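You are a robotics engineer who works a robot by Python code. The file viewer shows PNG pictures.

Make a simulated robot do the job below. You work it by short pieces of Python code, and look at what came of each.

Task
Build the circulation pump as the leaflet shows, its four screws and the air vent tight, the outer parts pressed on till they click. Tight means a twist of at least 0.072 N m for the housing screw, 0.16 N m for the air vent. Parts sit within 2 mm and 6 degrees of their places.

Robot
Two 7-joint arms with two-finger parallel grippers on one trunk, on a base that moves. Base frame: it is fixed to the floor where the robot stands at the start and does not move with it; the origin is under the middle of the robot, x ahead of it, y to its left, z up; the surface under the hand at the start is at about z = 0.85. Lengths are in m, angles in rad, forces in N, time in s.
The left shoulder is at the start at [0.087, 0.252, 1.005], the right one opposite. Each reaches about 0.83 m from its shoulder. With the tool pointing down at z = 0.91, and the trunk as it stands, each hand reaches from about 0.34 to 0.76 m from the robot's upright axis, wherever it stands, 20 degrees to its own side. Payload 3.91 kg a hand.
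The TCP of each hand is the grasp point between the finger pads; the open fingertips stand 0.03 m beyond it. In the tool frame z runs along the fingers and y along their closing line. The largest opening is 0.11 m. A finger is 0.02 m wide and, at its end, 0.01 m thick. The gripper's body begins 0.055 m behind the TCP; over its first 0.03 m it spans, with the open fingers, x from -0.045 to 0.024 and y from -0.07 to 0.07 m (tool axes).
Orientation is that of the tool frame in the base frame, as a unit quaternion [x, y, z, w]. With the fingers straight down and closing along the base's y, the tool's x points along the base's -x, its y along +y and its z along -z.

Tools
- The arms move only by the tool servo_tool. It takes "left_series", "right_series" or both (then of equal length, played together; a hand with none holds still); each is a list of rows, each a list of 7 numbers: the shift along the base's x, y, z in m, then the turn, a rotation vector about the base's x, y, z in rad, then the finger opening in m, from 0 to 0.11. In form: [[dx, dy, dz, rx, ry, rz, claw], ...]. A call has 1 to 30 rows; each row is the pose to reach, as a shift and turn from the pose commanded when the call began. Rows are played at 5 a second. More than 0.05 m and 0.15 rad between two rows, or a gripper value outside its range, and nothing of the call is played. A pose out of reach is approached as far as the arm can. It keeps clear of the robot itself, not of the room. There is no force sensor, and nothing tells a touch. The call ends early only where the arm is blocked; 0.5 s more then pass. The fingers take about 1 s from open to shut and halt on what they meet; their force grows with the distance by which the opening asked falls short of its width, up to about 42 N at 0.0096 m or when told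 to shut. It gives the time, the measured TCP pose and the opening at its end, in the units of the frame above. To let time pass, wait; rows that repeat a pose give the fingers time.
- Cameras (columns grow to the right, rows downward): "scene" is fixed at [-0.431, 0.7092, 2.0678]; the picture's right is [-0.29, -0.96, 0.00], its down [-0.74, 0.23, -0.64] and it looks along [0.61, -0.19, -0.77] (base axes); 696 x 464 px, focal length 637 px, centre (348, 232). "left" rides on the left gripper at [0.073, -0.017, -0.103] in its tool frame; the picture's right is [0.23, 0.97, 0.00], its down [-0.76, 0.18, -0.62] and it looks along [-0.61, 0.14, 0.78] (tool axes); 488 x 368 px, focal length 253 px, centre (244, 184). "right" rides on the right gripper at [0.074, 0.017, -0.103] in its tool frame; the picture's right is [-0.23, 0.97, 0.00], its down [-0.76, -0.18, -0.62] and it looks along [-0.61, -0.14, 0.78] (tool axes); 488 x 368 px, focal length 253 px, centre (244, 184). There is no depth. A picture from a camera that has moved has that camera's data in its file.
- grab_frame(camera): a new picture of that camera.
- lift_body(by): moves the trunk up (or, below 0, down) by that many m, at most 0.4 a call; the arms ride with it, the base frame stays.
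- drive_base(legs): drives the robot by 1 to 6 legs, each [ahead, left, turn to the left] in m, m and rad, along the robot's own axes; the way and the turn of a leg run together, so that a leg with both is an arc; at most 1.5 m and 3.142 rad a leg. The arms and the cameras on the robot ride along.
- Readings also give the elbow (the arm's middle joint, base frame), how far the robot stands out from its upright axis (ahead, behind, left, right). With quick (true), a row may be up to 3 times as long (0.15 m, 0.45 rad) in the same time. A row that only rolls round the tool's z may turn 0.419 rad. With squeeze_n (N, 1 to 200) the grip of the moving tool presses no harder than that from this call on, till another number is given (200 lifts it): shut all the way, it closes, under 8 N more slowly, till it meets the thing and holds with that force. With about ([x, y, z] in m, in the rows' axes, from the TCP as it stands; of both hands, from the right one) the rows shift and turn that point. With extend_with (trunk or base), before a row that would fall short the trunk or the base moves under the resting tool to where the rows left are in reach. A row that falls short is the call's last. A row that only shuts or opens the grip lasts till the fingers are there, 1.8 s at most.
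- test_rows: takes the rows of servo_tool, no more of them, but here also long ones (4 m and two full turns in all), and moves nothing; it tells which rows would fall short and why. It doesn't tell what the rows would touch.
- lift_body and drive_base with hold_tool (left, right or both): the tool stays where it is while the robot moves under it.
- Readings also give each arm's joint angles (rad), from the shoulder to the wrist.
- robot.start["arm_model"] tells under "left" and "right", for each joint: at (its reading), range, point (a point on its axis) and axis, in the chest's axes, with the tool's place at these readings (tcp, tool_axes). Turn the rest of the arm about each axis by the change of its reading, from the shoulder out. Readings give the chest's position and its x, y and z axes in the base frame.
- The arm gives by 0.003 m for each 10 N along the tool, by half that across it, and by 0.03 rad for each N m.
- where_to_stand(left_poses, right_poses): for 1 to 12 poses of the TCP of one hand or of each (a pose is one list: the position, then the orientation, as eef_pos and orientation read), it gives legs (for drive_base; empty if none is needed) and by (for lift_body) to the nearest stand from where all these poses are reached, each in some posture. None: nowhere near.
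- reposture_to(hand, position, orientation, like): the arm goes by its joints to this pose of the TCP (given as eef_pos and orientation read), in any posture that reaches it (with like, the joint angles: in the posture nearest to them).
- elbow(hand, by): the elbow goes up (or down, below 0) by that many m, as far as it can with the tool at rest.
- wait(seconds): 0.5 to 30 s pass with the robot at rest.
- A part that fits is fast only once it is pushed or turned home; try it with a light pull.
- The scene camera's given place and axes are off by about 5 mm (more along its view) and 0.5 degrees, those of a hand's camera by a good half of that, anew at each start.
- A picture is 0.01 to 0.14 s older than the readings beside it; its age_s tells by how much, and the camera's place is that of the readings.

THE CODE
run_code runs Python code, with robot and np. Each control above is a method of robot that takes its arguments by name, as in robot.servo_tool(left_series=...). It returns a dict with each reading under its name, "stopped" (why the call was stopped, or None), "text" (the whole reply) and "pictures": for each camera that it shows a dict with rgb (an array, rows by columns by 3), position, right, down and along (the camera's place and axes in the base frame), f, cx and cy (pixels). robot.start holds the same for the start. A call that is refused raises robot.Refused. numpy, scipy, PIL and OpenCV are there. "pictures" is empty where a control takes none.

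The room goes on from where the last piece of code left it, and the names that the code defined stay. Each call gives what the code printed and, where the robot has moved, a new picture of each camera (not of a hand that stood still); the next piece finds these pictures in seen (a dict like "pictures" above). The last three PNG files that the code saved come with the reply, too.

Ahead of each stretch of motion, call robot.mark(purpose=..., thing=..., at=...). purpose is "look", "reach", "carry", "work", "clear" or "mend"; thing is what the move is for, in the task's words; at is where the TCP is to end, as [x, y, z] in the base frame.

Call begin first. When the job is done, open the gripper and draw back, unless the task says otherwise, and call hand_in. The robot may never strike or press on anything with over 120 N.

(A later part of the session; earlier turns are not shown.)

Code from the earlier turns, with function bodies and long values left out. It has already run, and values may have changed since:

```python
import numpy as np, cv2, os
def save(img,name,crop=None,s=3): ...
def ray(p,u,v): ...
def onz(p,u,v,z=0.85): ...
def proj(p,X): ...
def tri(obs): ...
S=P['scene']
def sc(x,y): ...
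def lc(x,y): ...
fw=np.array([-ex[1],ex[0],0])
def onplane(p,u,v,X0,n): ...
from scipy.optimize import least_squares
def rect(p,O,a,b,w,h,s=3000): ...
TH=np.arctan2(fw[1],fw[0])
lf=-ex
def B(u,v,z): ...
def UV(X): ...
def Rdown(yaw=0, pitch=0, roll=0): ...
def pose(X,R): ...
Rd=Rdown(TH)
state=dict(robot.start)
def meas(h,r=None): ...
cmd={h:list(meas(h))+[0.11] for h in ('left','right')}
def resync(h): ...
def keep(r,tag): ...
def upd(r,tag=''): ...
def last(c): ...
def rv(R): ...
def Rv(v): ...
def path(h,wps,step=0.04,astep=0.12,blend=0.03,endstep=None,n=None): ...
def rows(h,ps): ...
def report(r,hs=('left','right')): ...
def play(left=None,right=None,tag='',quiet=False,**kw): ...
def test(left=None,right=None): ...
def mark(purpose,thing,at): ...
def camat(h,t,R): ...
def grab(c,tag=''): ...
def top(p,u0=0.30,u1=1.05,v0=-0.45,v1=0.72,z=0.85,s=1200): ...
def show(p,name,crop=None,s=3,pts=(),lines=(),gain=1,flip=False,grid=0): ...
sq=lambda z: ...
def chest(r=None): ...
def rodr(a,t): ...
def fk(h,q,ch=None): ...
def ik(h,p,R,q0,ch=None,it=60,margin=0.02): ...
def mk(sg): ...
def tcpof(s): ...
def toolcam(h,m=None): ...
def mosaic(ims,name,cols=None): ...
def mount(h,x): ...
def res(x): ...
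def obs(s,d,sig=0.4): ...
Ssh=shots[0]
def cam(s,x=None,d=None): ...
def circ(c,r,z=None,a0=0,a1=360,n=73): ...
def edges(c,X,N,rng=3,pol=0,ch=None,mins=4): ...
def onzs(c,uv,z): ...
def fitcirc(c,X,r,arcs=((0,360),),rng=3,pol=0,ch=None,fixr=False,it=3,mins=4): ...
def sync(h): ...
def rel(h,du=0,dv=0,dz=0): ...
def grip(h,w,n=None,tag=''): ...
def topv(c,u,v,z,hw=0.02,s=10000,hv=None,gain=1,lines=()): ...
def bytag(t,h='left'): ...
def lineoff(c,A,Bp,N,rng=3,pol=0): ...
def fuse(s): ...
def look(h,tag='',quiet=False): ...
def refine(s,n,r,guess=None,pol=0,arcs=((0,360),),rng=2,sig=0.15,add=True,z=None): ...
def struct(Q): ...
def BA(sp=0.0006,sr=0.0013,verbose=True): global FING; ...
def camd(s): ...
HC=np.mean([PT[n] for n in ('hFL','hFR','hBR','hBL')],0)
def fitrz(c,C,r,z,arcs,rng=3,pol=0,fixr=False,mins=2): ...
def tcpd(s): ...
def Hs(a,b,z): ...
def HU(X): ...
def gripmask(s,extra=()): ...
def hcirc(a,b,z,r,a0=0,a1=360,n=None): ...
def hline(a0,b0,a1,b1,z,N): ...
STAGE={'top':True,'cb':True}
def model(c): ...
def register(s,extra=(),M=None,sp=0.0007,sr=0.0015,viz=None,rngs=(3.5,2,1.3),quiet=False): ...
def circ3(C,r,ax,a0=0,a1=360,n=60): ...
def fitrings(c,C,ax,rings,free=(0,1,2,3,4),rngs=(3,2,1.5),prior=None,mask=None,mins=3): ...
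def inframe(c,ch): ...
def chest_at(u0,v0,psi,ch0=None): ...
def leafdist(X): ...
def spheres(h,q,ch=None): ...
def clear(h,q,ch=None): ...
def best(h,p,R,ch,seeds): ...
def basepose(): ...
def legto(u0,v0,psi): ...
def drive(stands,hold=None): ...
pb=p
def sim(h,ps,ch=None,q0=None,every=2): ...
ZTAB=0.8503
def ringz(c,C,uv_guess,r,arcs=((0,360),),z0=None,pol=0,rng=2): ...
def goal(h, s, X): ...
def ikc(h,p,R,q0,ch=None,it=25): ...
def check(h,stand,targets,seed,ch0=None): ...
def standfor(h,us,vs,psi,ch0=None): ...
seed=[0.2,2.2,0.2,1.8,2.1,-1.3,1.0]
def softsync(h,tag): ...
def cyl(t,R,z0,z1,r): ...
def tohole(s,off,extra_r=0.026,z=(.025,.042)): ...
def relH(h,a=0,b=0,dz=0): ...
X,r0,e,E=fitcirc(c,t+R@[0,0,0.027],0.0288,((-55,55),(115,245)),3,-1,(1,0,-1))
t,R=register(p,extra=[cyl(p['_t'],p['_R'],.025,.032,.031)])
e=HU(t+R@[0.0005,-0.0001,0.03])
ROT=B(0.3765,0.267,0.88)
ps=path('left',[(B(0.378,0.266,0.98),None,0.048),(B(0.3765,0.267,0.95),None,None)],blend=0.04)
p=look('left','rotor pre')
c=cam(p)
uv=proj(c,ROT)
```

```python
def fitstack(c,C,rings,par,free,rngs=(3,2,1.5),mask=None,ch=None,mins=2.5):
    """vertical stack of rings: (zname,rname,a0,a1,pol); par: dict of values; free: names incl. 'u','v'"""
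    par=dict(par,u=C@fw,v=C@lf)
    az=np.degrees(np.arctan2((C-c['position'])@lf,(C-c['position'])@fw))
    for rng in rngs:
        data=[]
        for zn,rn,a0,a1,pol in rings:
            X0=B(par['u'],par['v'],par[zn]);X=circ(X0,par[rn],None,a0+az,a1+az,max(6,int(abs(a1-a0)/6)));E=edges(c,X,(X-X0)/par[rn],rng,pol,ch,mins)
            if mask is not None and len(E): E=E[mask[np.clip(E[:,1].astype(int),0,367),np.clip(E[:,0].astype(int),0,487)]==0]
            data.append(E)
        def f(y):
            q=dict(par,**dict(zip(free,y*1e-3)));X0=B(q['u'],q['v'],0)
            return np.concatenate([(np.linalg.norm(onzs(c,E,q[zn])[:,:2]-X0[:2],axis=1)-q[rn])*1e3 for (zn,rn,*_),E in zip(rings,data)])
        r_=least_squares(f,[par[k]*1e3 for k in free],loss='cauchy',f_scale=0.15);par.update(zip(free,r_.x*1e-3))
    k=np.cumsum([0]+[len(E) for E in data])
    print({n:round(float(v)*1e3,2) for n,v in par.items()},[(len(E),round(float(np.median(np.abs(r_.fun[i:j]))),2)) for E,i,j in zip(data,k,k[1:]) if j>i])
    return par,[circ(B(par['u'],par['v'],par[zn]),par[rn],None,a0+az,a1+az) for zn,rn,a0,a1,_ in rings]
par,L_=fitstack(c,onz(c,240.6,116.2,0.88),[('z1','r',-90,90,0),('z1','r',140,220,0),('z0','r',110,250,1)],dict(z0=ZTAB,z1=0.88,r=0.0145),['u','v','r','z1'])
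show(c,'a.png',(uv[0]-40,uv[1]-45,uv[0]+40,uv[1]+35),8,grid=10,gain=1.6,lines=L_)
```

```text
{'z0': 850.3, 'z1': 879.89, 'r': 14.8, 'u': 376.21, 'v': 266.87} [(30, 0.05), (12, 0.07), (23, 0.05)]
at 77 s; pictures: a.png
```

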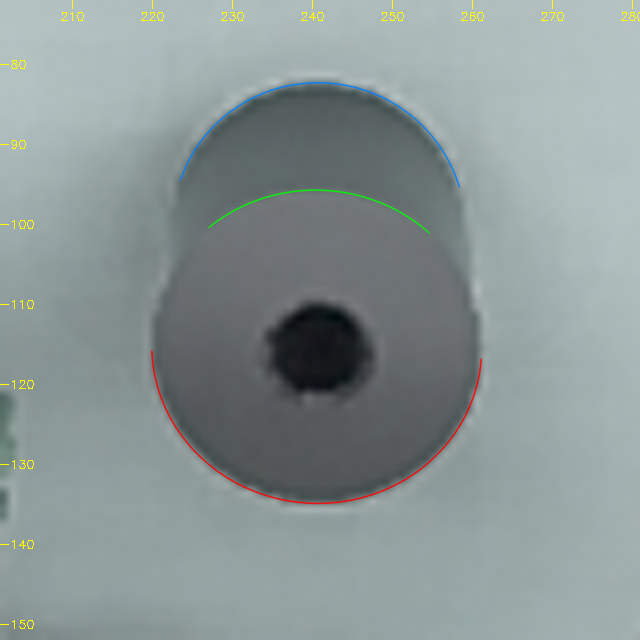

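```python
g=goal('left',p,B(par['u'],par['v'],ZTAB+0.036));mark('reach','rotor (step 6)',g)
r=play(left=path('left',[(g+[0,0,0.03],None,0.04),(g,None,None)],step=0.025,endstep=0.006),quiet=True)
grip('left',0.0,18)
p=look('left','rotor gripped');c=cam(p);t,R=tcpd(p)
pa,L_=fitstack(c,t,[('z1','r',-40,40,0),('z1','r',140,220,0),('z0','r',130,230,1)],dict(z0=ZTAB,z1=0.8799,r=0.0148),['u','v','z1'],rngs=(4,2,1.5));offR=R.T@(B(pa['u'],pa['v'],ZTAB)-t);print(offR)
a1=show(c,None,(200,105,285,205),7,gain=1.6,lines=L_)
mark('carry','rotor (step 6)',Hs(0,0,0.9345))
ps=path('left',[(rel('left',0,0,0.085),None,None),(B(0.43,0.225,1.005),None,None),(Hs(0.0005,0,1.005),None,None),(Hs(0.0005,0,0.977),None,None)],blend=0.025,endstep=0.005)
r=play(left=ps)
STAGE['cb']=False
p=look('left','rotor over');t,R=register(p,extra=[cyl(p['_t'],p['_R'],.005,.038,.017)]);c=camd(p)
pa,L_=fitstack(c,t,[('z1','r',-40,40,0),('z1','r',140,220,0),('z0','r',140,220,0)],dict(z0=t[2]-offR[2],z1=t[2]-offR[2]+pa['z1']-ZTAB,r=0.0148),['u','v'],rngs=(4,2,1.5));X=B(pa['u'],pa['v'],pa['z0']);print(R.T@(X-t),HU(X)*1e3)
mosaic([a1,show(c,None,(200,105,285,205),7,gain=1.6,lines=L_)],'a.png')
```

```text
left t 79.2 uvz [0.3757 0.2661 0.8877] err mm [-0.28 -0.03  1.  ] rot err [0.0015 0.0024 0.0005] w 0.0289 q [-0.873, 2.412, 0.595, 2.204, 1.384, -0.834, 2.433]
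left rotor gripped TCP [0.3753 0.2662 0.8872] err mm [-0.73  0.04  0.48] rot mrad [2.6 2.2 0.1] w 0.0289
{'z0': 850.3, 'z1': 879.07, 'r': 14.8, 'u': 374.32, 'v': 266.18} [(13, 0.1), (11, 0.1), (16, 0.06)]
[ 0.0009 -0.0001  0.0369]
left t 81.5 uvz [0.4923 0.1761 0.9766] err mm [ 2.04 -0.02 -0.4 ] rot err [0.0015 0.0024 0.0005] w 0.0289 q [-0.756, 2.398, 0.707, 1.754, 1.888, -1.037, 1.792]
left rotor over TCP [0.4923 0.176  0.9767] err mm [ 2.09 -0.11 -0.25] rot mrad [2.3 1.  1. ] w 0.0289
reg rotor over d [-0.77  0.04 -0.66] [-0.39  0.74 -0.45] sd [0.11 0.11 0.13] inl 236 / 263 med 0.13 TCP H [  1.82  -0.05 976.09] tilt [1.9 1.8 0.5]
{'z0': 939.21, 'z1': 967.98, 'r': 14.8, 'u': 490.65, 'v': 175.97} [(13, 0.09), (10, 0.11), (13, 0.05)]
[ 0.0009 -0.0001  0.0369] [  0.8919  -0.1229 939.2083]
at 82 s; pictures: scene, left, a.png
```

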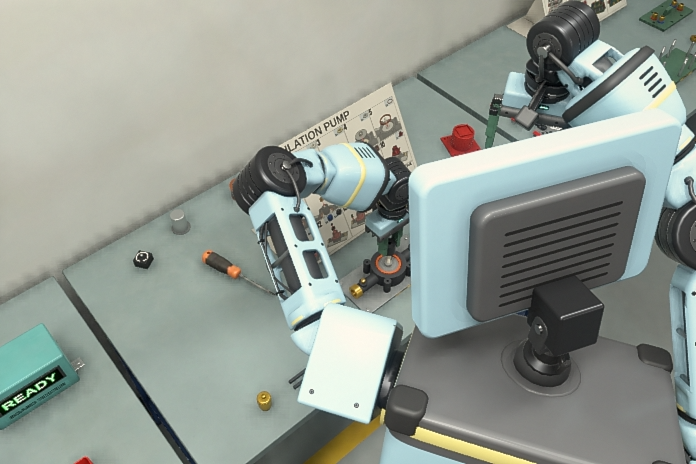

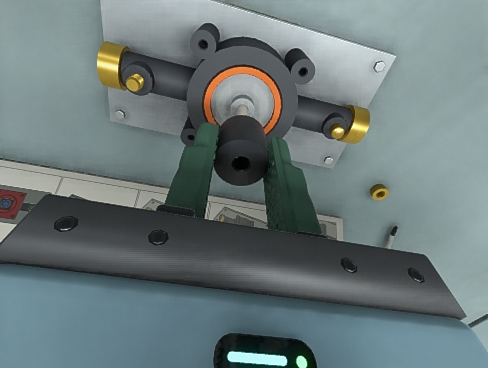

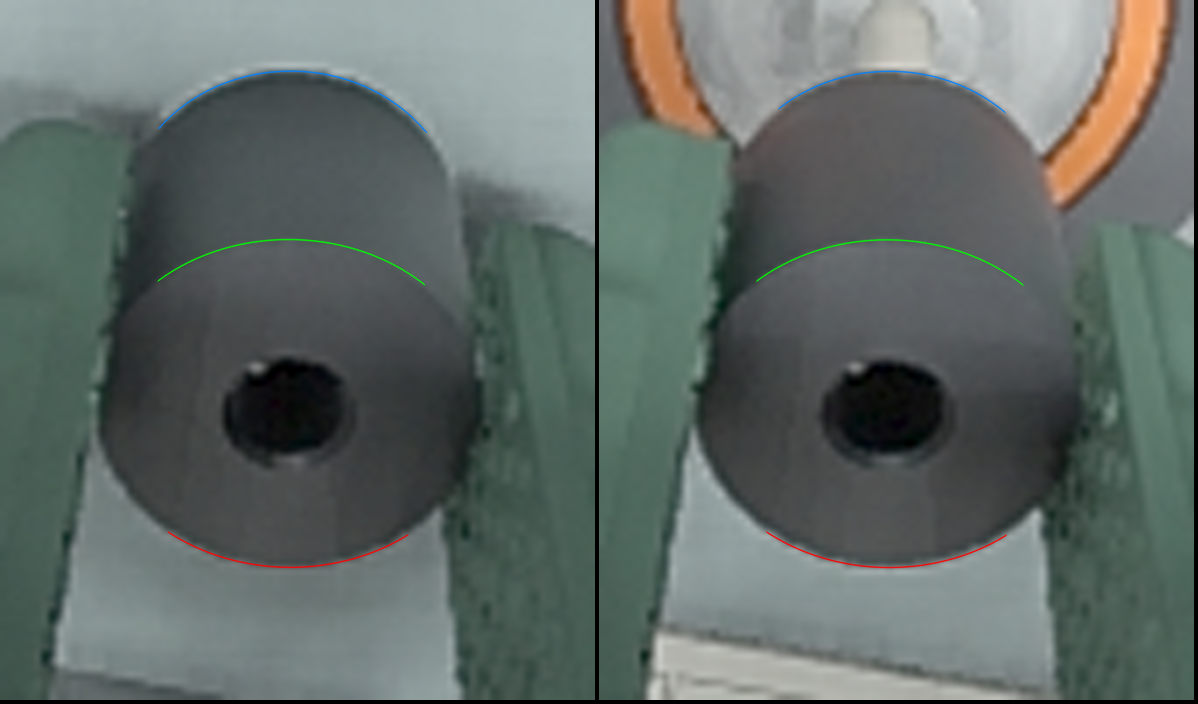

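```python
r=play(left=path('left',[(relH('left',-0.0008,0.0001,-0.002),None,None),(relH('left',-0.0008,0.0001,-0.015),None,None)],step=0.004,endstep=0.004,blend=0.001),quiet=True)
p=look('left','rotor on');e=tohole(p,offR,0.017,(.005,.038));c=camd(p);t,R=tcpd(p)
pa,L_=fitstack(c,t,[('z1','r',-40,40,0),('z1','r',140,220,0),('z0','r',140,220,0)],dict(z0=t[2]-offR[2],z1=t[2]-offR[2]+0.0288,r=0.0148),['u','v'],rngs=(4,2,1.5));X=B(pa['u'],pa['v'],pa['z0']);print(R.T@(X-t),HU(X)*1e3)
if np.linalg.norm(R.T@(X-t)-offR)<0.0008 and t[2]-cmd['left'][0][2]<0.002:
    r=play(left=path('left',[(relH('left',0,0,-0.0275),None,None)],step=0.01,endstep=0.003),quiet=True)
    p=look('left','rotor seated');e=tohole(p,offR,0.017,(.005,.038));c=camd(p)
show(c,'a.png',(180,80,305,210),6,gain=1.5)
```

```text
left rotor on TCP [0.4902 0.1764 0.9622] err mm [0.74 0.17 0.18] rot mrad [1.5 2.5 0.2] w 0.0289
reg rotor on d [-0.11 -0.25 -1.11] [-0.77  0.62  0.17] sd [0.09 0.1  0.11] inl 238 / 262 med 0.14 TCP H [  0.34   0.03 961.08] tilt [0.7 3.2 0.4]
part H [ -0.66  -0.07 924.2 ] cmd H [ -0.3   0.1 962. ]
{'z0': 924.2, 'z1': 953.0, 'r': 14.8, 'u': 489.14, 'v': 176.01} [(13, 0.1), (11, 0.15), (13, 0.05)]
[ 0.0008 -0.0002  0.0369] [ -0.6174  -0.1072 924.1998]
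left rotor seated TCP [0.4901 0.1769 0.9371] err mm [0.65 0.73 2.56] rot mrad [-0.2  2.1  1.5] w 0.0289
reg rotor seated d [ 0.03 -0.75 -0.66] [-0.7   0.87 -0.14] sd [0.07 0.08 0.1 ] inl 220 / 263 med 0.17 TCP H [  0.38   0.08 936.41] tilt [-0.9  3.   1.3]
part H [ -0.61  -0.08 899.53] cmd H [ -0.3   0.1 934.5]
at 84 s; pictures: scene, left, a.png
```

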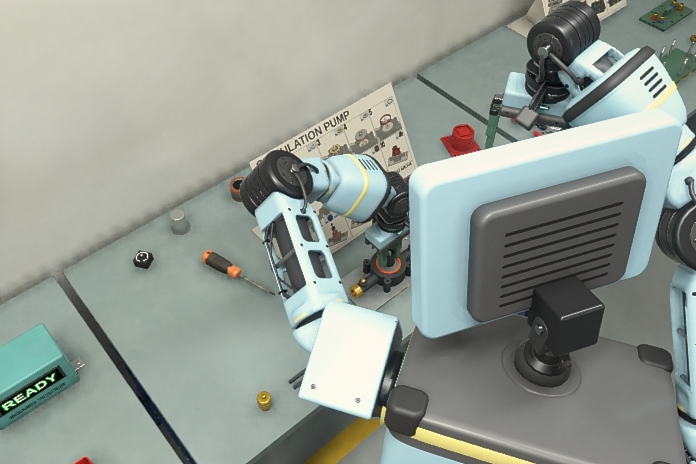

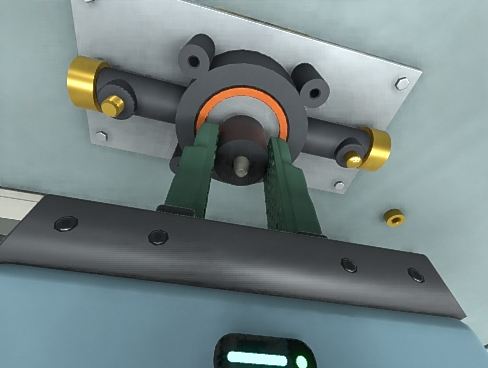

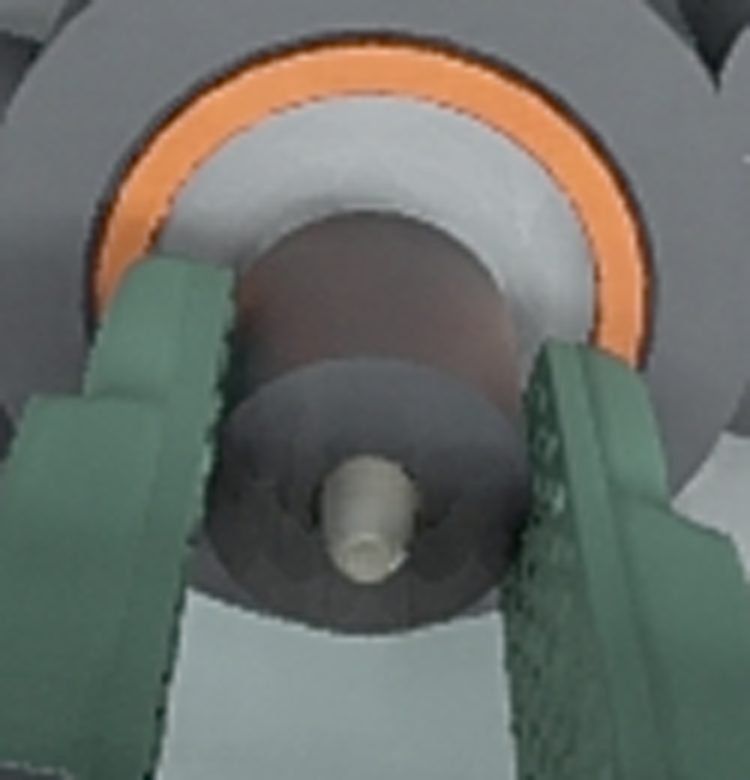

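```python
mark('clear','rotor (step 6)',Hs(0,0,0.98))
grip('left',0.038)
BU=B(0.5677,0.3591,0.857)
mark('reach','brass bush (step 7)',BU+[0,0,0.024])
r=play(left=path('left',[(rel('left',0,0,0.05),None,None),(B(0.566,0.359,0.98),None,0.034),(B(0.5665,0.359,0.925),None,None)],blend=0.025))
p=look('left','bush pre');c=cam(p);uv=proj(c,BU)
par,L_=fitstack(c,BU,[('z1','r',-90,90,0),('z1','ri',0,354,1),('z0','r',120,240,0)],dict(z0=ZTAB,z1=0.858,r=0.009,ri=0.0043),['u','v','r','z1','ri'],rngs=(3,2,1.5))
show(c,'a.png',(uv[0]-30,uv[1]-30,uv[0]+30,uv[1]+30),14,grid=10,gain=1.2,lines=L_)
```

```text
left t 84.8 uvz [0.4903 0.177  0.9342] err mm [ 0.82  0.77 -0.3 ] rot err [-0.0004  0.002   0.0005] w 0.0379 q [-0.841, 2.421, 0.681, 1.731, 1.841, -0.949, 1.813]
left t 87.4 uvz [0.5662 0.3596 0.9259] err mm [-0.33  0.6   0.9 ] rot err [ 0.0024 -0.0015  0.0005] w 0.0345 q [-0.45, 1.806, 0.353, 1.984, 1.555, -1.114, 1.578]
left bush pre TCP [0.5662 0.3591 0.9251] err mm [-0.26  0.11  0.09] rot mrad [ 1.3 -0.8  0. ] w 0.0345
{'z0': 850.3, 'z1': 858.65, 'r': 8.96, 'ri': 5.02, 'u': 566.86, 'v': 359.7} [(30, 0.06), (59, 0.07), (20, 0.06)]
at 87 s; pictures: scene, left, a.png
```

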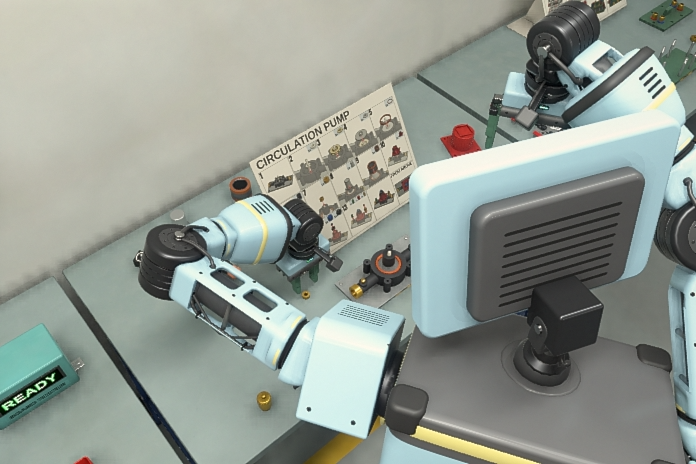

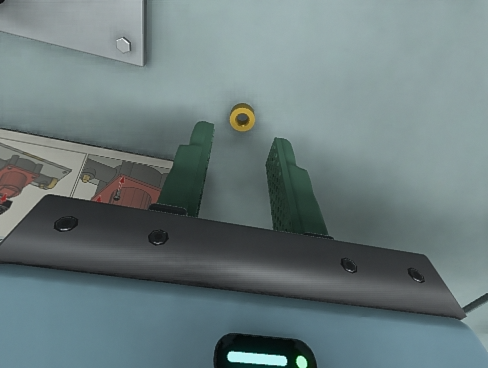

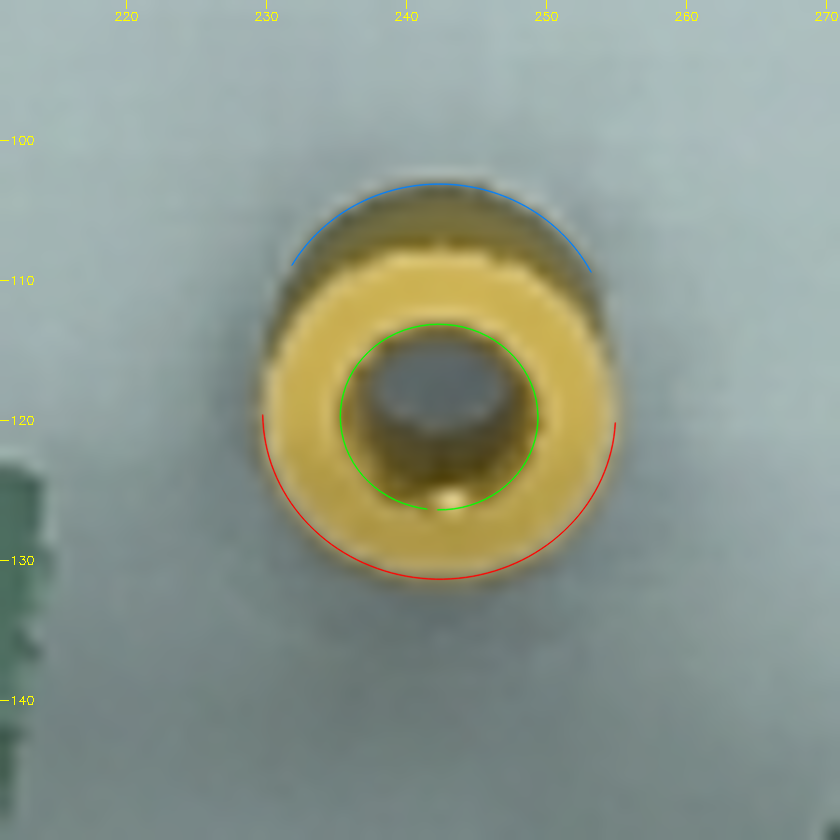

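```python
g=goal('left',p,B(par['u'],par['v'],ZTAB+0.0312));mark('reach','brass bush (step 7)',g)
r=play(left=path('left',[(g+[0,0,0.02],None,0.028),(g,None,None)],step=0.02,endstep=0.004),quiet=True)
grip('left',0.0,22)
p=look('left','bush gripped');c=cam(p);t,R=tcpd(p)
rg=[('z1','r',-40,40,0),('z1','ri',0,354,1),('z1','r',140,220,-1),('z0','r',140,220,0)]
pa,L_=fitstack(c,t,rg,dict(z0=ZTAB,z1=0.8586,r=0.00896,ri=0.005),['u','v'],rngs=(4,2,1.5));offB=R.T@(B(pa['u'],pa['v'],ZTAB)-t);print(offB)
a1=show(c,None,(210,115,275,180),9,gain=1.3,lines=L_)
mark('carry','brass bush (step 7)',Hs(0,0,0.96))
ps=path('left',[(rel('left',0,0,0.085),None,None),(B(0.53,0.27,0.998),None,None),(Hs(0,0,0.998),None,None),(Hs(0,0,0.9715),None,None)],blend=0.025,endstep=0.005)
r=play(left=ps)
p=look('left','bush over');t,R=register(p,extra=[cyl(p['_t'],p['_R'],.02,.07,.017)]);c=camd(p)
pa,L_=fitstack(c,t,rg,dict(z0=t[2]-offB[2],z1=t[2]-offB[2]+0.0083,r=0.00896,ri=0.005),['u','v'],rngs=(4,2,1.5));X=B(pa['u'],pa['v'],pa['z0']);print(R.T@(X-t),HU(X)*1e3)
mosaic([a1,show(c,None,(210,115,275,180),9,gain=1.3,lines=L_)],'a.png')
```

```text
left t 89.9 uvz [0.5684 0.3608 0.8813] err mm [ 1.24  1.22 -0.11] rot err [ 0.0043 -0.0011  0.0005] w 0.0168 q [-0.616, 1.883, 0.353, 1.934, 1.536, -0.948, 1.602]
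left bush gripped TCP [0.5674 0.3605 0.8812] err mm [ 0.29  0.95 -0.22] rot mrad [ 4.1 -2.   0.5] w 0.0168
{'z0': 850.3, 'z1': 858.6, 'r': 8.96, 'ri': 5.0, 'u': 567.56, 'v': 360.56} [(13, 0.07), (42, 0.06), (13, 0.04), (13, 0.13)]
[-0.0001 -0.0001  0.0309]
left t 92.7 uvz [0.4893 0.1759 0.9703] err mm [-0.41 -0.25 -1.2 ] rot err [ 0.0024 -0.0015  0.0005] w 0.0168 q [-0.756, 2.409, 0.691, 1.756, 1.887, -1.016, 1.799]
left bush over TCP [0.4893 0.1758 0.9706] err mm [-0.42 -0.34 -0.88] rot mrad [ 1.  -1.2  0.7] w 0.0168
reg bush over d [ 0.84 -0.42 -0.77] [-0.62  0.3  -0.35] sd [0.11 0.1  0.12] inl 253 / 287 med 0.15 TCP H [  0.42  -0.75 969.84] tilt [ 0.4 -0.9  0.3]
{'z0': 938.96, 'z1': 947.26, 'r': 8.96, 'ri': 5.0, 'u': 490.35, 'v': 175.31} [(13, 0.29), (51, 0.12), (13, 0.04), (12, 0.33)]
[-0.0002 -0.      0.0309] [  0.6071  -0.7898 938.9557]
at 93 s; pictures: scene, left, a.png
```

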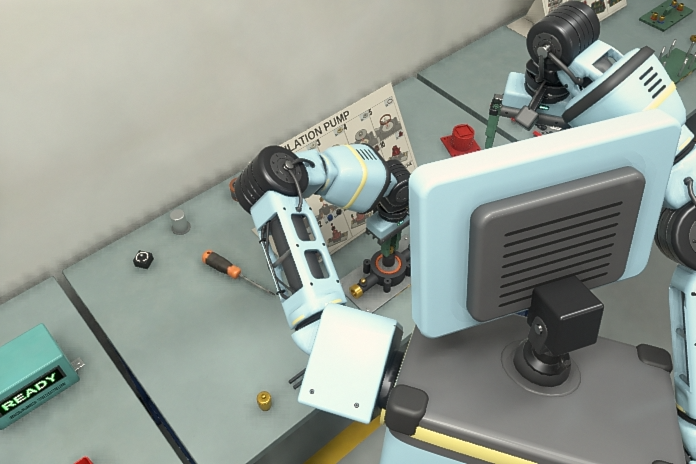

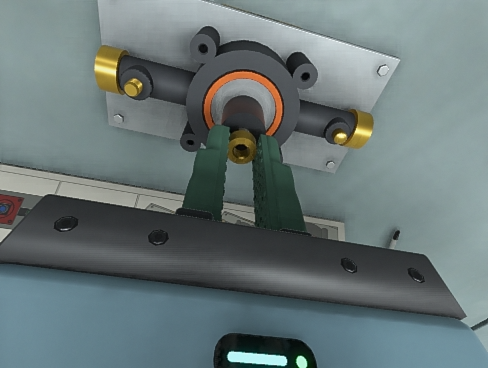

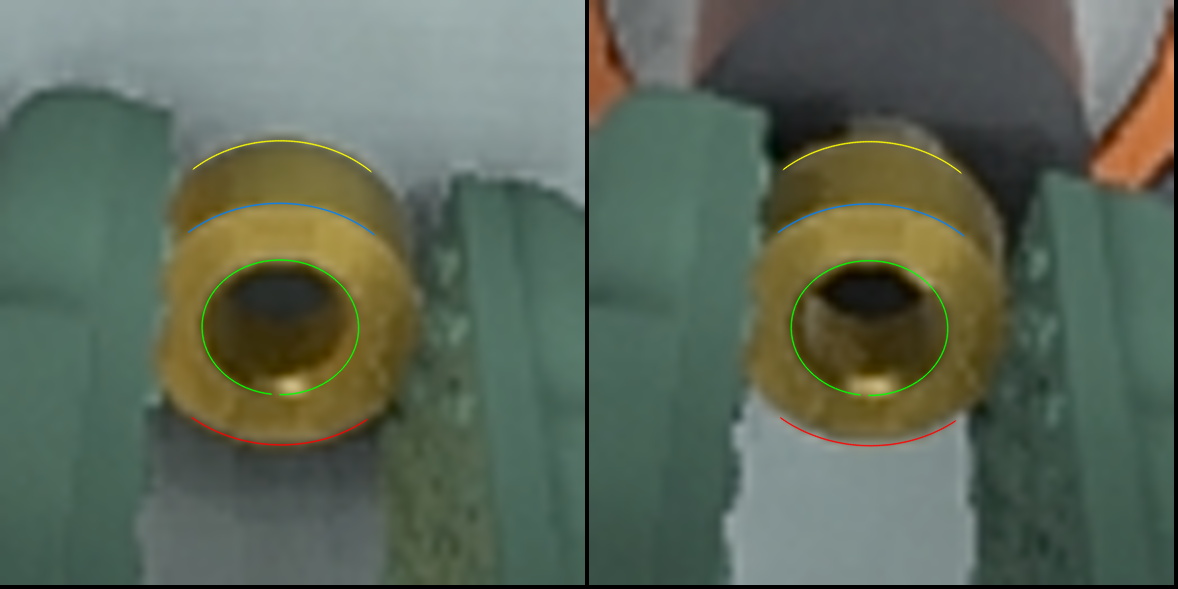

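```python
r=play(left=path('left',[(relH('left',-0.001,0.0007,-0.0015),None,None),(relH('left',-0.001,0.0007,-0.0125),None,None)],step=0.003,endstep=0.003,blend=0.0005),quiet=True)
p=look('left','bush seated');e=tohole(p,offB,0.017,(.02,.06));c=camd(p);t,R=tcpd(p)
pa,L_=fitstack(c,t,rg,dict(z0=t[2]-offB[2],z1=t[2]-offB[2]+0.0083,r=0.00896,ri=0.005),['u','v'],rngs=(4,2,1.5));X=B(pa['u'],pa['v'],pa['z0']);print(R.T@(X-t),HU(X)*1e3)
show(c,'a.png',(200,105,285,190),9,gain=1.3,lines=L_)
```

```text
left bush seated TCP [0.4892 0.1765 0.9603] err mm [ 0.46 -0.36  1.31] rot mrad [-1.5 -0.1 -1.1] w 0.0168
reg bush seated d [ 0.01 -0.01 -0.67] [-0.7   0.73  0.55] sd [0.09 0.09 0.1 ] inl 257 / 292 med 0.15 TCP H [ -0.53   0.33 959.64] tilt [-2.2  0.6 -0.5]
part H [ -0.46   0.16 928.75] cmd H [ -1.    0.7 959. ]
{'z0': 928.75, 'z1': 937.05, 'r': 8.96, 'ri': 5.0, 'u': 489.34, 'v': 176.3} [(13, 0.18), (50, 0.11), (13, 0.06), (13, 0.08)]
[-0.0001 -0.0001  0.0309] [ -0.4207   0.1925 928.7529]
at 94 s; pictures: scene, left, a.png
```

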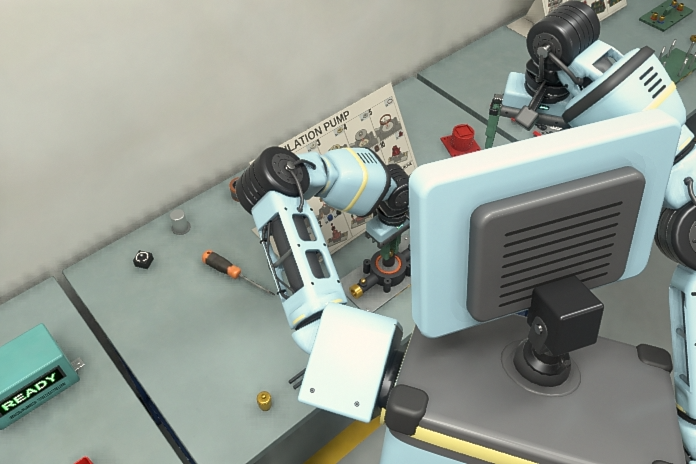

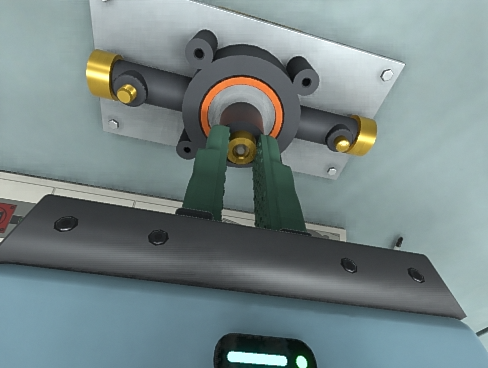

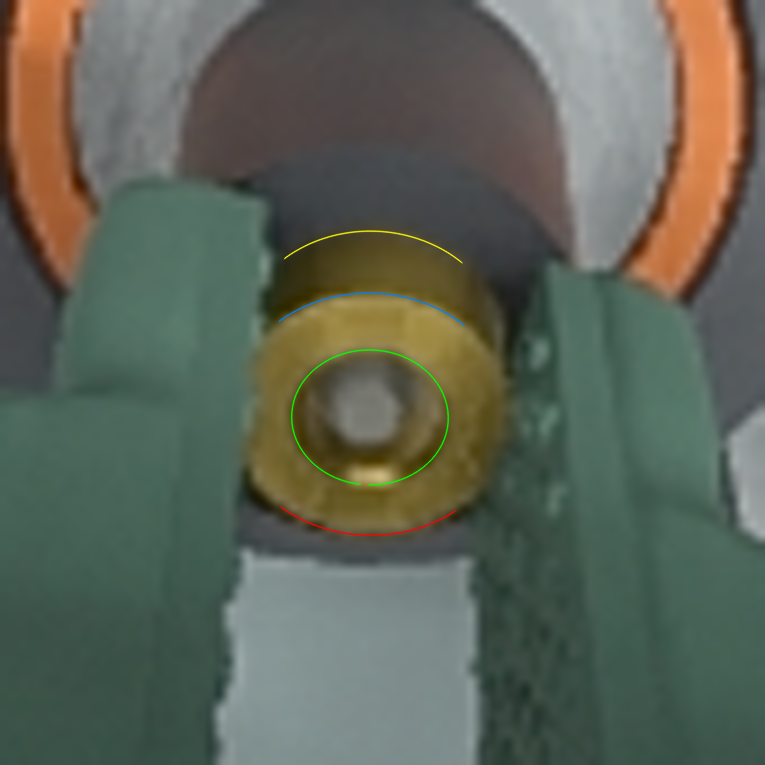

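```python
mark('clear','brass bush (step 7)',Hs(0,0,1.01))
grip('left',0.026)
r=play(left=path('left',[(rel('left',0,0,0.05),None,0.045)],step=0.03),quiet=True)
p2=look('left','bush done');register(p2);c=camd(p2)
show(c,'a.png',(185,45,300,160),7,gain=1.3,lines=[circ(HC,.0148,.9285),circ(HC,.009,.9368)])
cb=cam(pb);pa,L_=fitstack(cb,B(.924,.281,0),[('z1','r',-90,90,0),('z1','r',140,220,0),('z0','r',130,230,0)],dict(z0=ZTAB,z1=0.893,r=0.027),['u','v','r','z1'],rngs=(5,3,2));STA=B(pa['u'],pa['v'],ZTAB)
print('can',tri([(cb,436,164.5),(cam(S),*sc(202,465))]),UV(tri([(cb,436,164.5),(cam(S),*sc(202,465))])[0]))
show(cb,'b.png',(310,100,470,190),8,gain=1.3,lines=L_,grid=10)
TB=[('H hi',Hs(0,0,1.01),0),('H lo',Hs(0,0,.92),0),('can',B(.93,.465,.895),0),('can hi',B(.93,.465,.96),0),('stator',B(.924,.281,.895),0),('stator hi',B(.924,.281,.95),0),('driver',B(.775,.46,.885),0)]
for st in ((0.385,0.52,-75),(0.385,0.53,-85),(0.37,0.52,-80)): check('left',standfor('left',*st),TB,seed)
```

```text
left t 94.5 uvz [0.49   0.1786 0.9594] err mm [1.26 1.8  0.4 ] rot err [-0.002  -0.0004  0.0005] w 0.026 q [-0.775, 2.409, 0.682, 1.759, 1.869, -0.99, 1.808]
left bush done TCP [0.4882 0.1784 1.0067] err mm [-0.61  1.54 -2.27] rot mrad [-2.2 -0.7  0.1] w 0.0448
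reg bush done d [ 0.22 -0.5  -0.07] [-0.58 -0.32 -0.69] sd [0.15 0.15 0.14] inl 292 / 315 med 0.13 TCP H [  -1.4     1.74 1006.67] tilt [-2.8 -1.  -0.6]
{'z0': 850.3, 'z1': 899.87, 'r': 18.07, 'u': 921.25, 'v': 278.89} [(30, 0.25), (13, 0.1), (16, 0.45)]
Traceback (most recent call last):
  File "code65", line 8, in <module>
    print('can',tri([(cb,436,164.5),(cam(S),*sc(202,465))]),UV(tri([(cb,436,164.5),(cam(S),*sc(202,465))])[0]))
                                     ~~~^^^
  File "code15", line 15, in cam
    h=s['cam'];x=CAL[h] if x is None else x
      ~^^^^^^^
KeyError: 'cam'
at 96 s; pictures: scene, left, a.png
```

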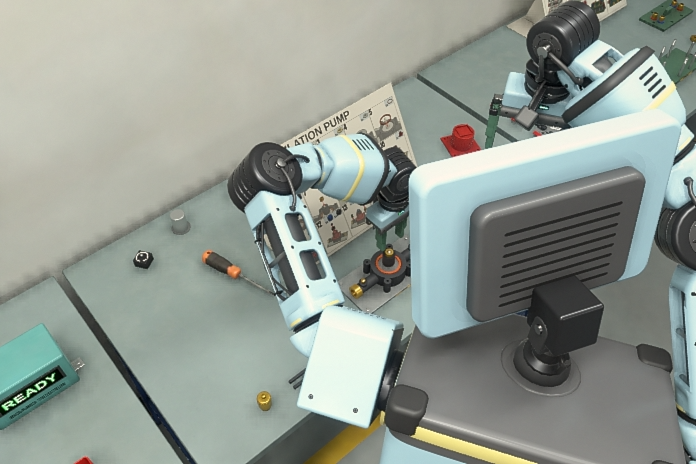

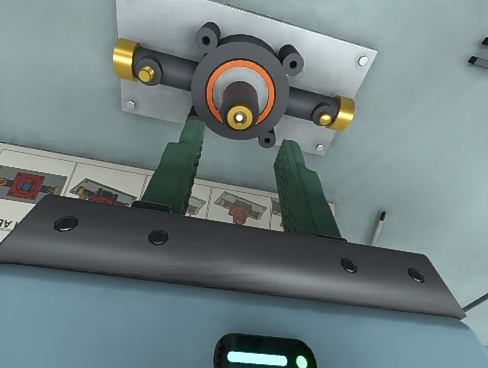

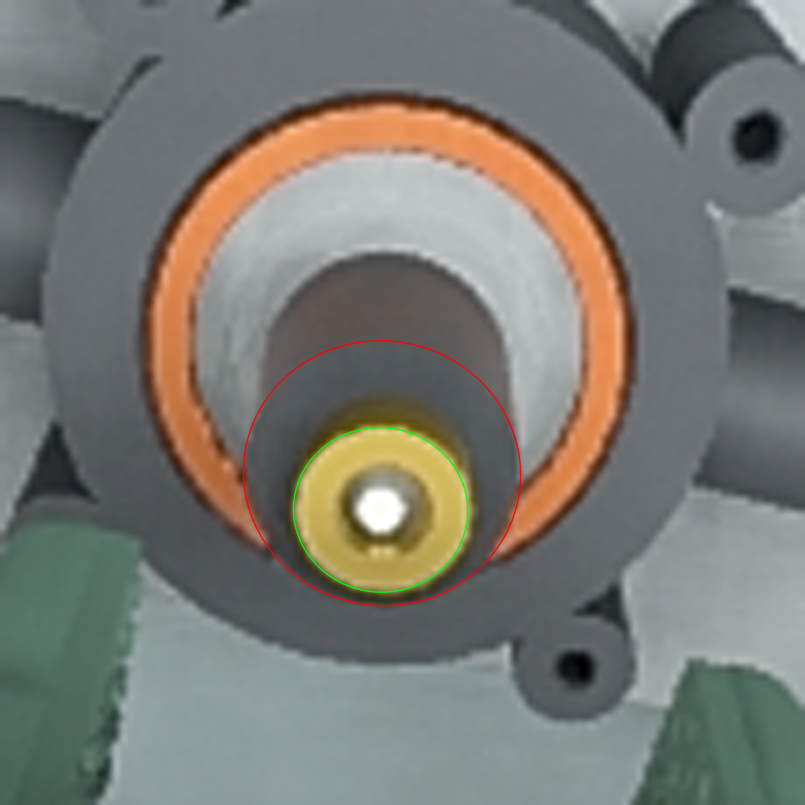

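```python
CS=cam(Ssh)
X,e=tri([(cb,436,164.5),(CS,*sc(202,465))]);print('can top',UV(X),e)
X,e=tri([(cb,345.5,140),(CS,*sc(392,372))]);print('stator top',UV(X),e)
show(cb,'b.png',(310,100,470,190),8,gain=1.3,grid=10)
TB=[('H hi',Hs(0,0,1.01),0),('H lo',Hs(0,0,.92),0),('can',B(.93,.465,.895),0),('can hi',B(.93,.465,.96),0),('stator',B(.924,.281,.895),0),('stator hi',B(.924,.281,.95),0),('driver',B(.775,.46,.885),0)]
for st in ((0.385,0.52,-75),(0.385,0.53,-85),(0.37,0.52,-80)): check('left',standfor('left',*st),TB,seed)
```

```text
can top [0.9309 0.4656 0.898 ] [array([0.01, 0.23]), array([0.13, 0.12])]
stator top [0.9258 0.2847 0.8885] [array([-0.06, -0.56]), array([-0.31, -0.24])]
[  0.133   0.49  -75.   ] shoulder [0.385  0.52   1.2129] corner u 0.3
  H hi      e 0.0 [-0.67  2.24  0.81  2.14  1.74 -1.15  2.38] margin 0.32 2 d 0.36 elbow [0.67 0.39 1.32] clr [ 0.167 17.     0.268]
  H lo      e 0.0 [-0.86  2.32  0.71  2.09  1.55 -0.96  2.47] margin 0.24 2 d 0.374 elbow [0.67 0.36 1.29] clr [ 0.122 17.     0.275]
  can       e 0.0 [ 0.78  1.73 -1.19  1.2   2.03 -0.99  0.67] margin 0.83 2 d 0.562 elbow [0.71 0.61 1.24] clr [ 0.142 10.     0.025]
  can hi    e 0.0 [ 0.86  1.84 -1.14  1.27  1.99 -1.12  0.7 ] margin 0.73 2 d 0.551 elbow [0.7  0.63 1.27] clr [ 0.119 10.     0.025]
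  stator    e 0.0 [-0.95  2.02  0.35  0.89  2.37 -1.    0.74] margin 0.2 1 d 0.603 elbow [0.71 0.45 1.23] clr [0.031 6.    0.029]
  stator hi e 0.0 [-0.73  1.95  0.35  0.97  2.19 -1.13  0.83] margin 0.42 1 d 0.594 elbow [0.71 0.47 1.26] clr [0.058 5.    0.029]
  driver    e 0.0 [ 0.76  1.97 -1.31  1.91  1.72 -0.69  1.24] margin 0.59 2 d 0.418 elbow [0.68 0.64 1.31] clr [0.077 3.    0.18 ]
[  0.132   0.544 -85.   ] shoulder [0.385  0.53   1.2129] corner u 0.295
  H hi      e 0.0 [-0.53  2.14  0.62  2.11  1.76 -1.14  2.36] margin 0.41 4 d 0.369 elbow [0.67 0.39 1.32] clr [ 0.167 17.     0.273]
  H lo      e 0.0 [-0.76  2.2   0.57  2.05  1.58 -0.93  2.44] margin 0.36 2 d 0.383 elbow [0.66 0.36 1.29] clr [ 0.122 17.     0.282]
  can       e 0.0 [ 1.07  1.83 -1.59  1.19  2.15 -0.93  0.64] margin 0.71 5 d 0.564 elbow [0.71 0.6  1.25] clr [0.142 5.    0.025]
  can hi    e 0.0 [ 1.1   1.94 -1.46  1.26  2.07 -1.08  0.69] margin 0.62 2 d 0.553 elbow [0.7  0.62 1.28] clr [ 0.119 10.     0.025]
  stator    e 0.0 [ 0.71  1.32 -0.42  0.86  1.4  -1.42  0.88] margin 0.59 6 d 0.607 elbow [0.71 0.5  1.14] clr [0.027 6.    0.029]
  stator hi e 0.0 [ 0.73  1.41 -0.4   0.94  1.44 -1.5   0.92] margin 0.5 6 d 0.598 elbow [0.71 0.51 1.16] clr [0.04  6.    0.029]
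  driver    e 0.0 [ 0.86  2.05 -1.52  1.91  1.8  -0.61  1.23] margin 0.51 2 d 0.42 elbow [0.69 0.62 1.32] clr [0.077 3.    0.18 ]
[  0.117   0.512 -80.   ] shoulder [0.37   0.52   1.2129] corner u 0.282
  H hi      e 0.0 [-0.56  2.16  0.67  2.13  1.75 -1.14  2.33] margin 0.39 4 d 0.364 elbow [0.66 0.4  1.32] clr [ 0.167 17.     0.28 ]
  H lo      e 0.0 [-0.78  2.23  0.61  2.07  1.57 -0.94  2.41] margin 0.34 2 d 0.378 elbow [0.65 0.36 1.29] clr [ 0.122 17.     0.287]
  can       e 0.0 [ 0.94  1.75 -1.41  1.1   2.13 -0.99  0.59] margin 0.74 5 d 0.577 elbow [0.7  0.59 1.24] clr [0.138 5.    0.025]
  can hi    e 0.0 [ 0.99  1.86 -1.31  1.17  2.05 -1.13  0.64] margin 0.71 2 d 0.566 elbow [0.69 0.61 1.27] clr [ 0.119 10.     0.025]
  stator    e 0.0 [ 0.93  1.21 -0.47  0.76  1.24 -1.48  0.79] margin 0.53 6 d 0.617 elbow [0.69 0.48 1.12] clr [0.016 6.    0.029]
  stator hi e 0.0 [-0.74  1.89  0.33  0.85  2.23 -1.16  0.76] margin 0.41 1 d 0.608 elbow [0.7  0.46 1.25] clr [0.052 5.    0.029]
  driver    e 0.0 [ 0.84  2.   -1.44  1.86  1.81 -0.67  1.16] margin 0.56 2 d 0.432 elbow [0.67 0.63 1.31] clr [0.077 3.    0.18 ]
at 96 s; pictures: b.png
```

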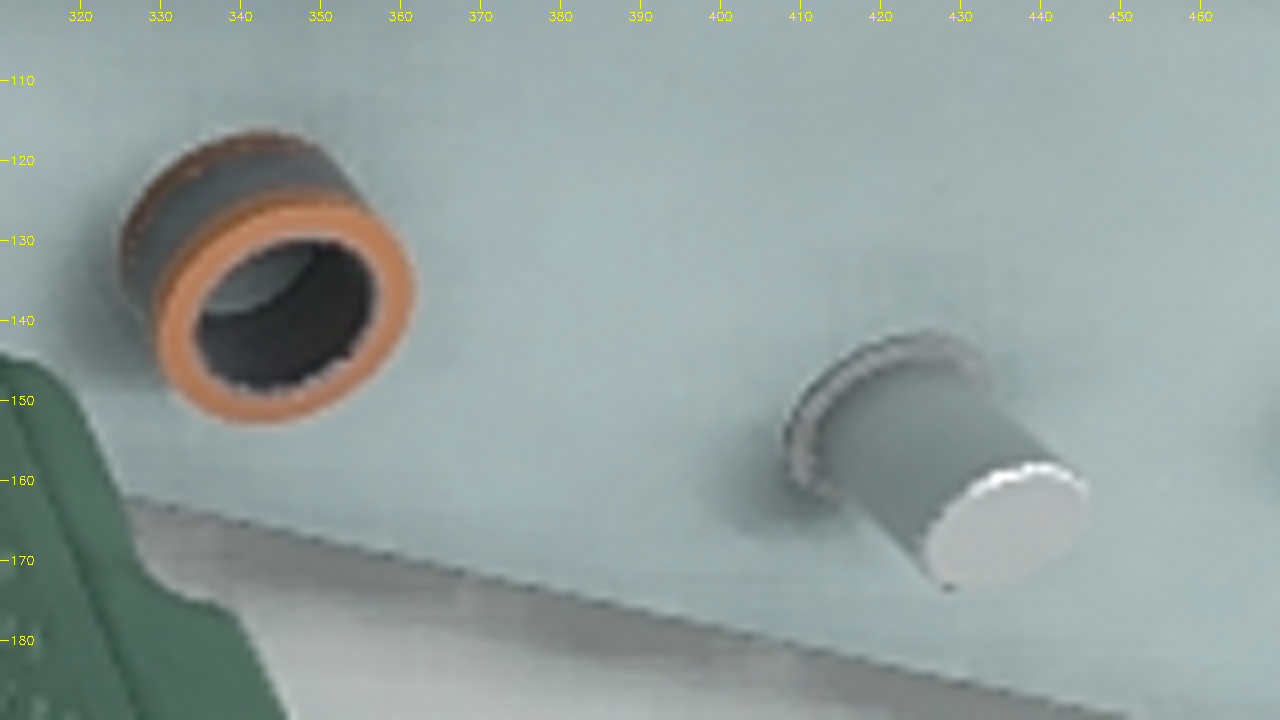

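```python
CAN=B(0.931,0.4656,ZTAB)
mark('reach','rotor can (step 8)',CAN+[0,0,0.05])
st=standfor('left',0.385,0.53,-78)
r=drive([(st[0],st[1],np.radians(st[2]))])
softsync('left','standB');softsync('right','standB')
ps=path('left',[(B(0.57,0.33,1.02),Rdown(TH-0.1),None),(B(0.68,0.47,1.02),Rd,0.06),(B(0.929,0.4656,1.0),None,None),(B(0.929,0.4656,0.965),None,None)],blend=0.08)
sim('left',ps);test(left=ps)
```

```text
legs [[-0.01   0.165 -0.331]]
stopped None stand [0.1351 0.5119 0.    ] -78.24522732419082 t 98.3
left [0.5251 0.0956 1.0077] err [ 0.4  2.3 -1.3] [-1.9 -2.1 -1.6]
right [0.2893 0.1312 1.4104] err [-0.6  2.3  0.4] [ 0.9  0.6 -1.9]
left standB TCP [0.5243 0.0955 1.0072] err mm [-0.43  2.17 -1.8 ] rot mrad [-1.8 -1.2 -1.4] w 0.0448
right standB TCP [0.2895 0.1322 1.4101] err mm [-0.44  3.34  0.13] rot mrad [ 1.   0.  -2.9] w 0.1096
[0.5278 0.1124 1.0081] e 0.0 clear [ 0.133 17.     0.288] elbow [0.6537 0.3594 1.3347] [-0.64  2.35  0.68  1.85  1.9  -1.08  1.83]
[0.5417 0.1842 1.012 ] e 0.0 clear [ 0.123 17.     0.257] elbow [0.6854 0.4243 1.333 ] [-0.47  2.16  0.56  2.1   1.79 -1.11  1.97]
[0.5565 0.2598 1.0162] e 0.0 clear [ 0.112 17.     0.229] elbow [0.7149 0.5105 1.2923] [-0.21  1.88  0.38  2.32  1.66 -1.28  2.06]
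[0.5808 0.331  1.0191] e 0.0001 clear [ 0.092 17.     0.246] elbow [0.6981 0.594  1.0975] [ 0.02  1.19  0.48  2.46  1.46 -1.95  1.99]
[0.621 0.395 1.02 ] e 0.0001 clear [ 0.078 17.     0.272] elbow [0.6648 0.6783 1.0954] [-0.48  1.03  1.04  2.49  1.47 -1.96  1.78]
[0.6732 0.446  1.019 ] e 0.0 clear [ 0.067 13.     0.277] elbow [0.6282 0.7276 1.0908] [-0.63  0.87  1.27  2.39  1.43 -1.98  1.5 ]
[0.7391 0.4678 1.0152] e 0.0 clear [ 0.059 13.     0.216] elbow [0.6255 0.7321 1.0932] [-0.65  0.86  1.32  2.17  1.37 -1.96  1.27]
[0.8154 0.4676 1.0091] e 0.0 clear [ 0.074 13.     0.14 ] elbow [0.649  0.7114 1.1089] [-0.65  0.97  1.3   1.87  1.31 -1.89  1.07]
[0.8923 0.4662 1.0029] e 0.0 clear [ 0.095 10.     0.063] elbow [0.677  0.6787 1.1311] [-0.63  1.11  1.25  1.52  1.29 -1.8   0.87]
[0.929  0.4656 0.9779] e 0.0 clear [ 0.115 10.     0.026] elbow [0.6895 0.6585 1.1412] [-0.61  1.19  1.14  1.32  1.31 -1.68  0.77]
[0.929  0.4656 0.965 ] e 0.0 clear [ 0.118 10.     0.026] elbow [0.6889 0.6589 1.1391] [-0.61  1.19  1.1   1.31  1.31 -1.65  0.77]
every row is in reach
at 98 s; pictures: scene, right, left
```

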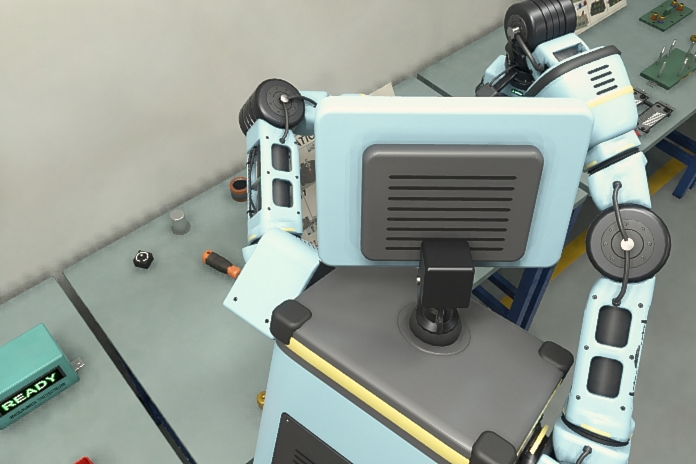

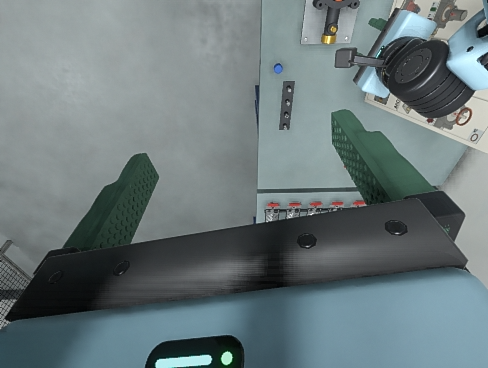

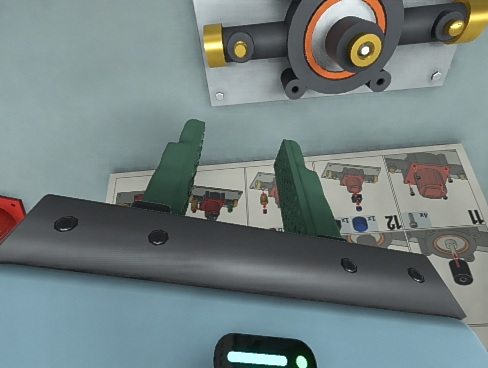

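```python
ps=path('left',[(B(0.615,0.28,1.04),Rdown(TH-0.1),None),(B(0.685,0.41,1.045),Rd,0.06),(B(0.78,0.47,1.035),None,None),(B(0.929,0.4656,1.0),None,None),(B(0.929,0.4656,0.965),None,None)],blend=0.05)
sim('left',ps);test(left=ps)
```

```text
[0.532  0.1106 1.0099] e 0.0 clear [ 0.13  17.     0.287] elbow [0.6545 0.3604 1.3343] [-0.64  2.34  0.68  1.84  1.91 -1.08  1.81]
[0.5635 0.1749 1.0213] e 0.0001 clear [ 0.109 17.     0.254] elbow [0.6888 0.4311 1.3301] [-0.46  2.14  0.56  2.03  1.82 -1.15  1.89]
[0.5967 0.2426 1.0333] e 0.0 clear [ 0.086 17.     0.226] elbow [0.7173 0.5205 1.2832] [-0.17  1.83  0.4   2.18  1.71 -1.36  1.93]
[0.6312 0.31   1.041 ] e 0.0 clear [ 0.06  17.     0.236] elbow [0.7046 0.5848 1.1109] [ 0.09  1.23  0.51  2.28  1.48 -1.98  1.86]
[0.6676 0.3769 1.0436] e 0.0001 clear [ 0.044 17.     0.251] elbow [0.681  0.6625 1.1172] [-0.49  1.12  1.11  2.31  1.51 -1.97  1.7 ]
[0.7181 0.4305 1.0415] e 0.0 clear [ 0.036 13.     0.237] elbow [0.653  0.7079 1.1125] [-0.65  0.98  1.32  2.21  1.46 -1.98  1.44]
[0.7839 0.4636 1.0328] e 0.0 clear [ 0.056 13.     0.171] elbow [0.6463 0.7166 1.1117] [-0.67  0.95  1.36  2.    1.38 -1.96  1.18]
[0.8567 0.4677 1.017 ] e 0.0 clear [ 0.089 10.     0.098] elbow [0.6654 0.6961 1.1262] [-0.67  1.05  1.32  1.7   1.32 -1.86  0.97]
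[0.9251 0.4657 0.9962] e 0.0 clear [ 0.11 10.    0.03] elbow [0.6894 0.6611 1.1462] [-0.65  1.19  1.21  1.35  1.31 -1.73  0.79]
[0.929  0.4656 0.965 ] e 0.0 clear [ 0.118 10.     0.026] elbow [0.6893 0.6597 1.1429] [-0.64  1.19  1.11  1.31  1.33 -1.63  0.78]
every row is in reach
at 98 s; pictures: scene
```

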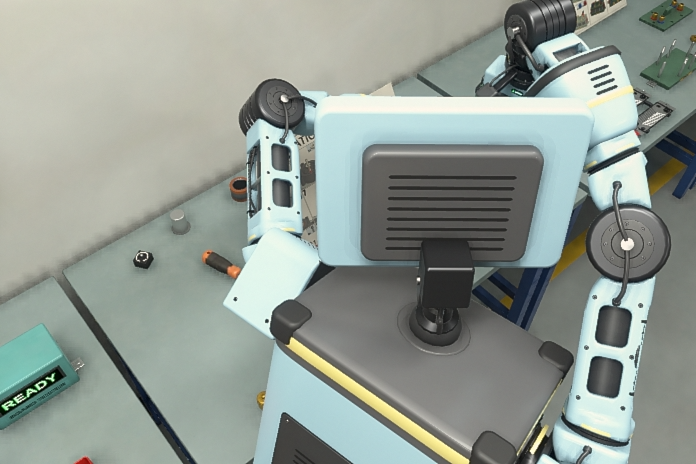

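```python
r=play(left=ps,squeeze_n=200);print(UV(state['left_elbow']))
p=look('left','can pre');c=cam(p);uv=proj(c,CAN+[0,0,.025])
par,L_=fitstack(c,CAN,[('z1','r',-90,90,0),('z1','r',140,220,0),('z0','rf',110,250,0)],dict(z0=ZTAB,z1=0.898,r=0.018,rf=0.023),['u','v','r','z1','rf'],rngs=(4,2,1.5))
show(c,'a.png',(uv[0]-50,uv[1]-55,uv[0]+50,uv[1]+50),10,grid=10,gain=1.2,lines=L_)
```

```text
left t 102.6 uvz [0.9291 0.4649 0.9652] err mm [ 0.14 -0.66  0.2 ] rot err [ 0.0004 -0.002  -0.0015] w 0.0597 q [-0.733, 1.213, 1.138, 1.312, 1.381, -1.588, 0.789]
[0.6867 0.66   1.1531]
left can pre TCP [0.9289 0.4644 0.9649] err mm [-0.1  -1.23 -0.07] rot mrad [ 0.2 -2.  -1.6] w 0.0597
{'z0': 850.3, 'z1': 898.17, 'r': 17.25, 'rf': 23.76, 'u': 933.66, 'v': 466.66} [(30, 0.12), (13, 0.08), (23, 0.08)]
at 103 s; pictures: scene, left, a.png
```

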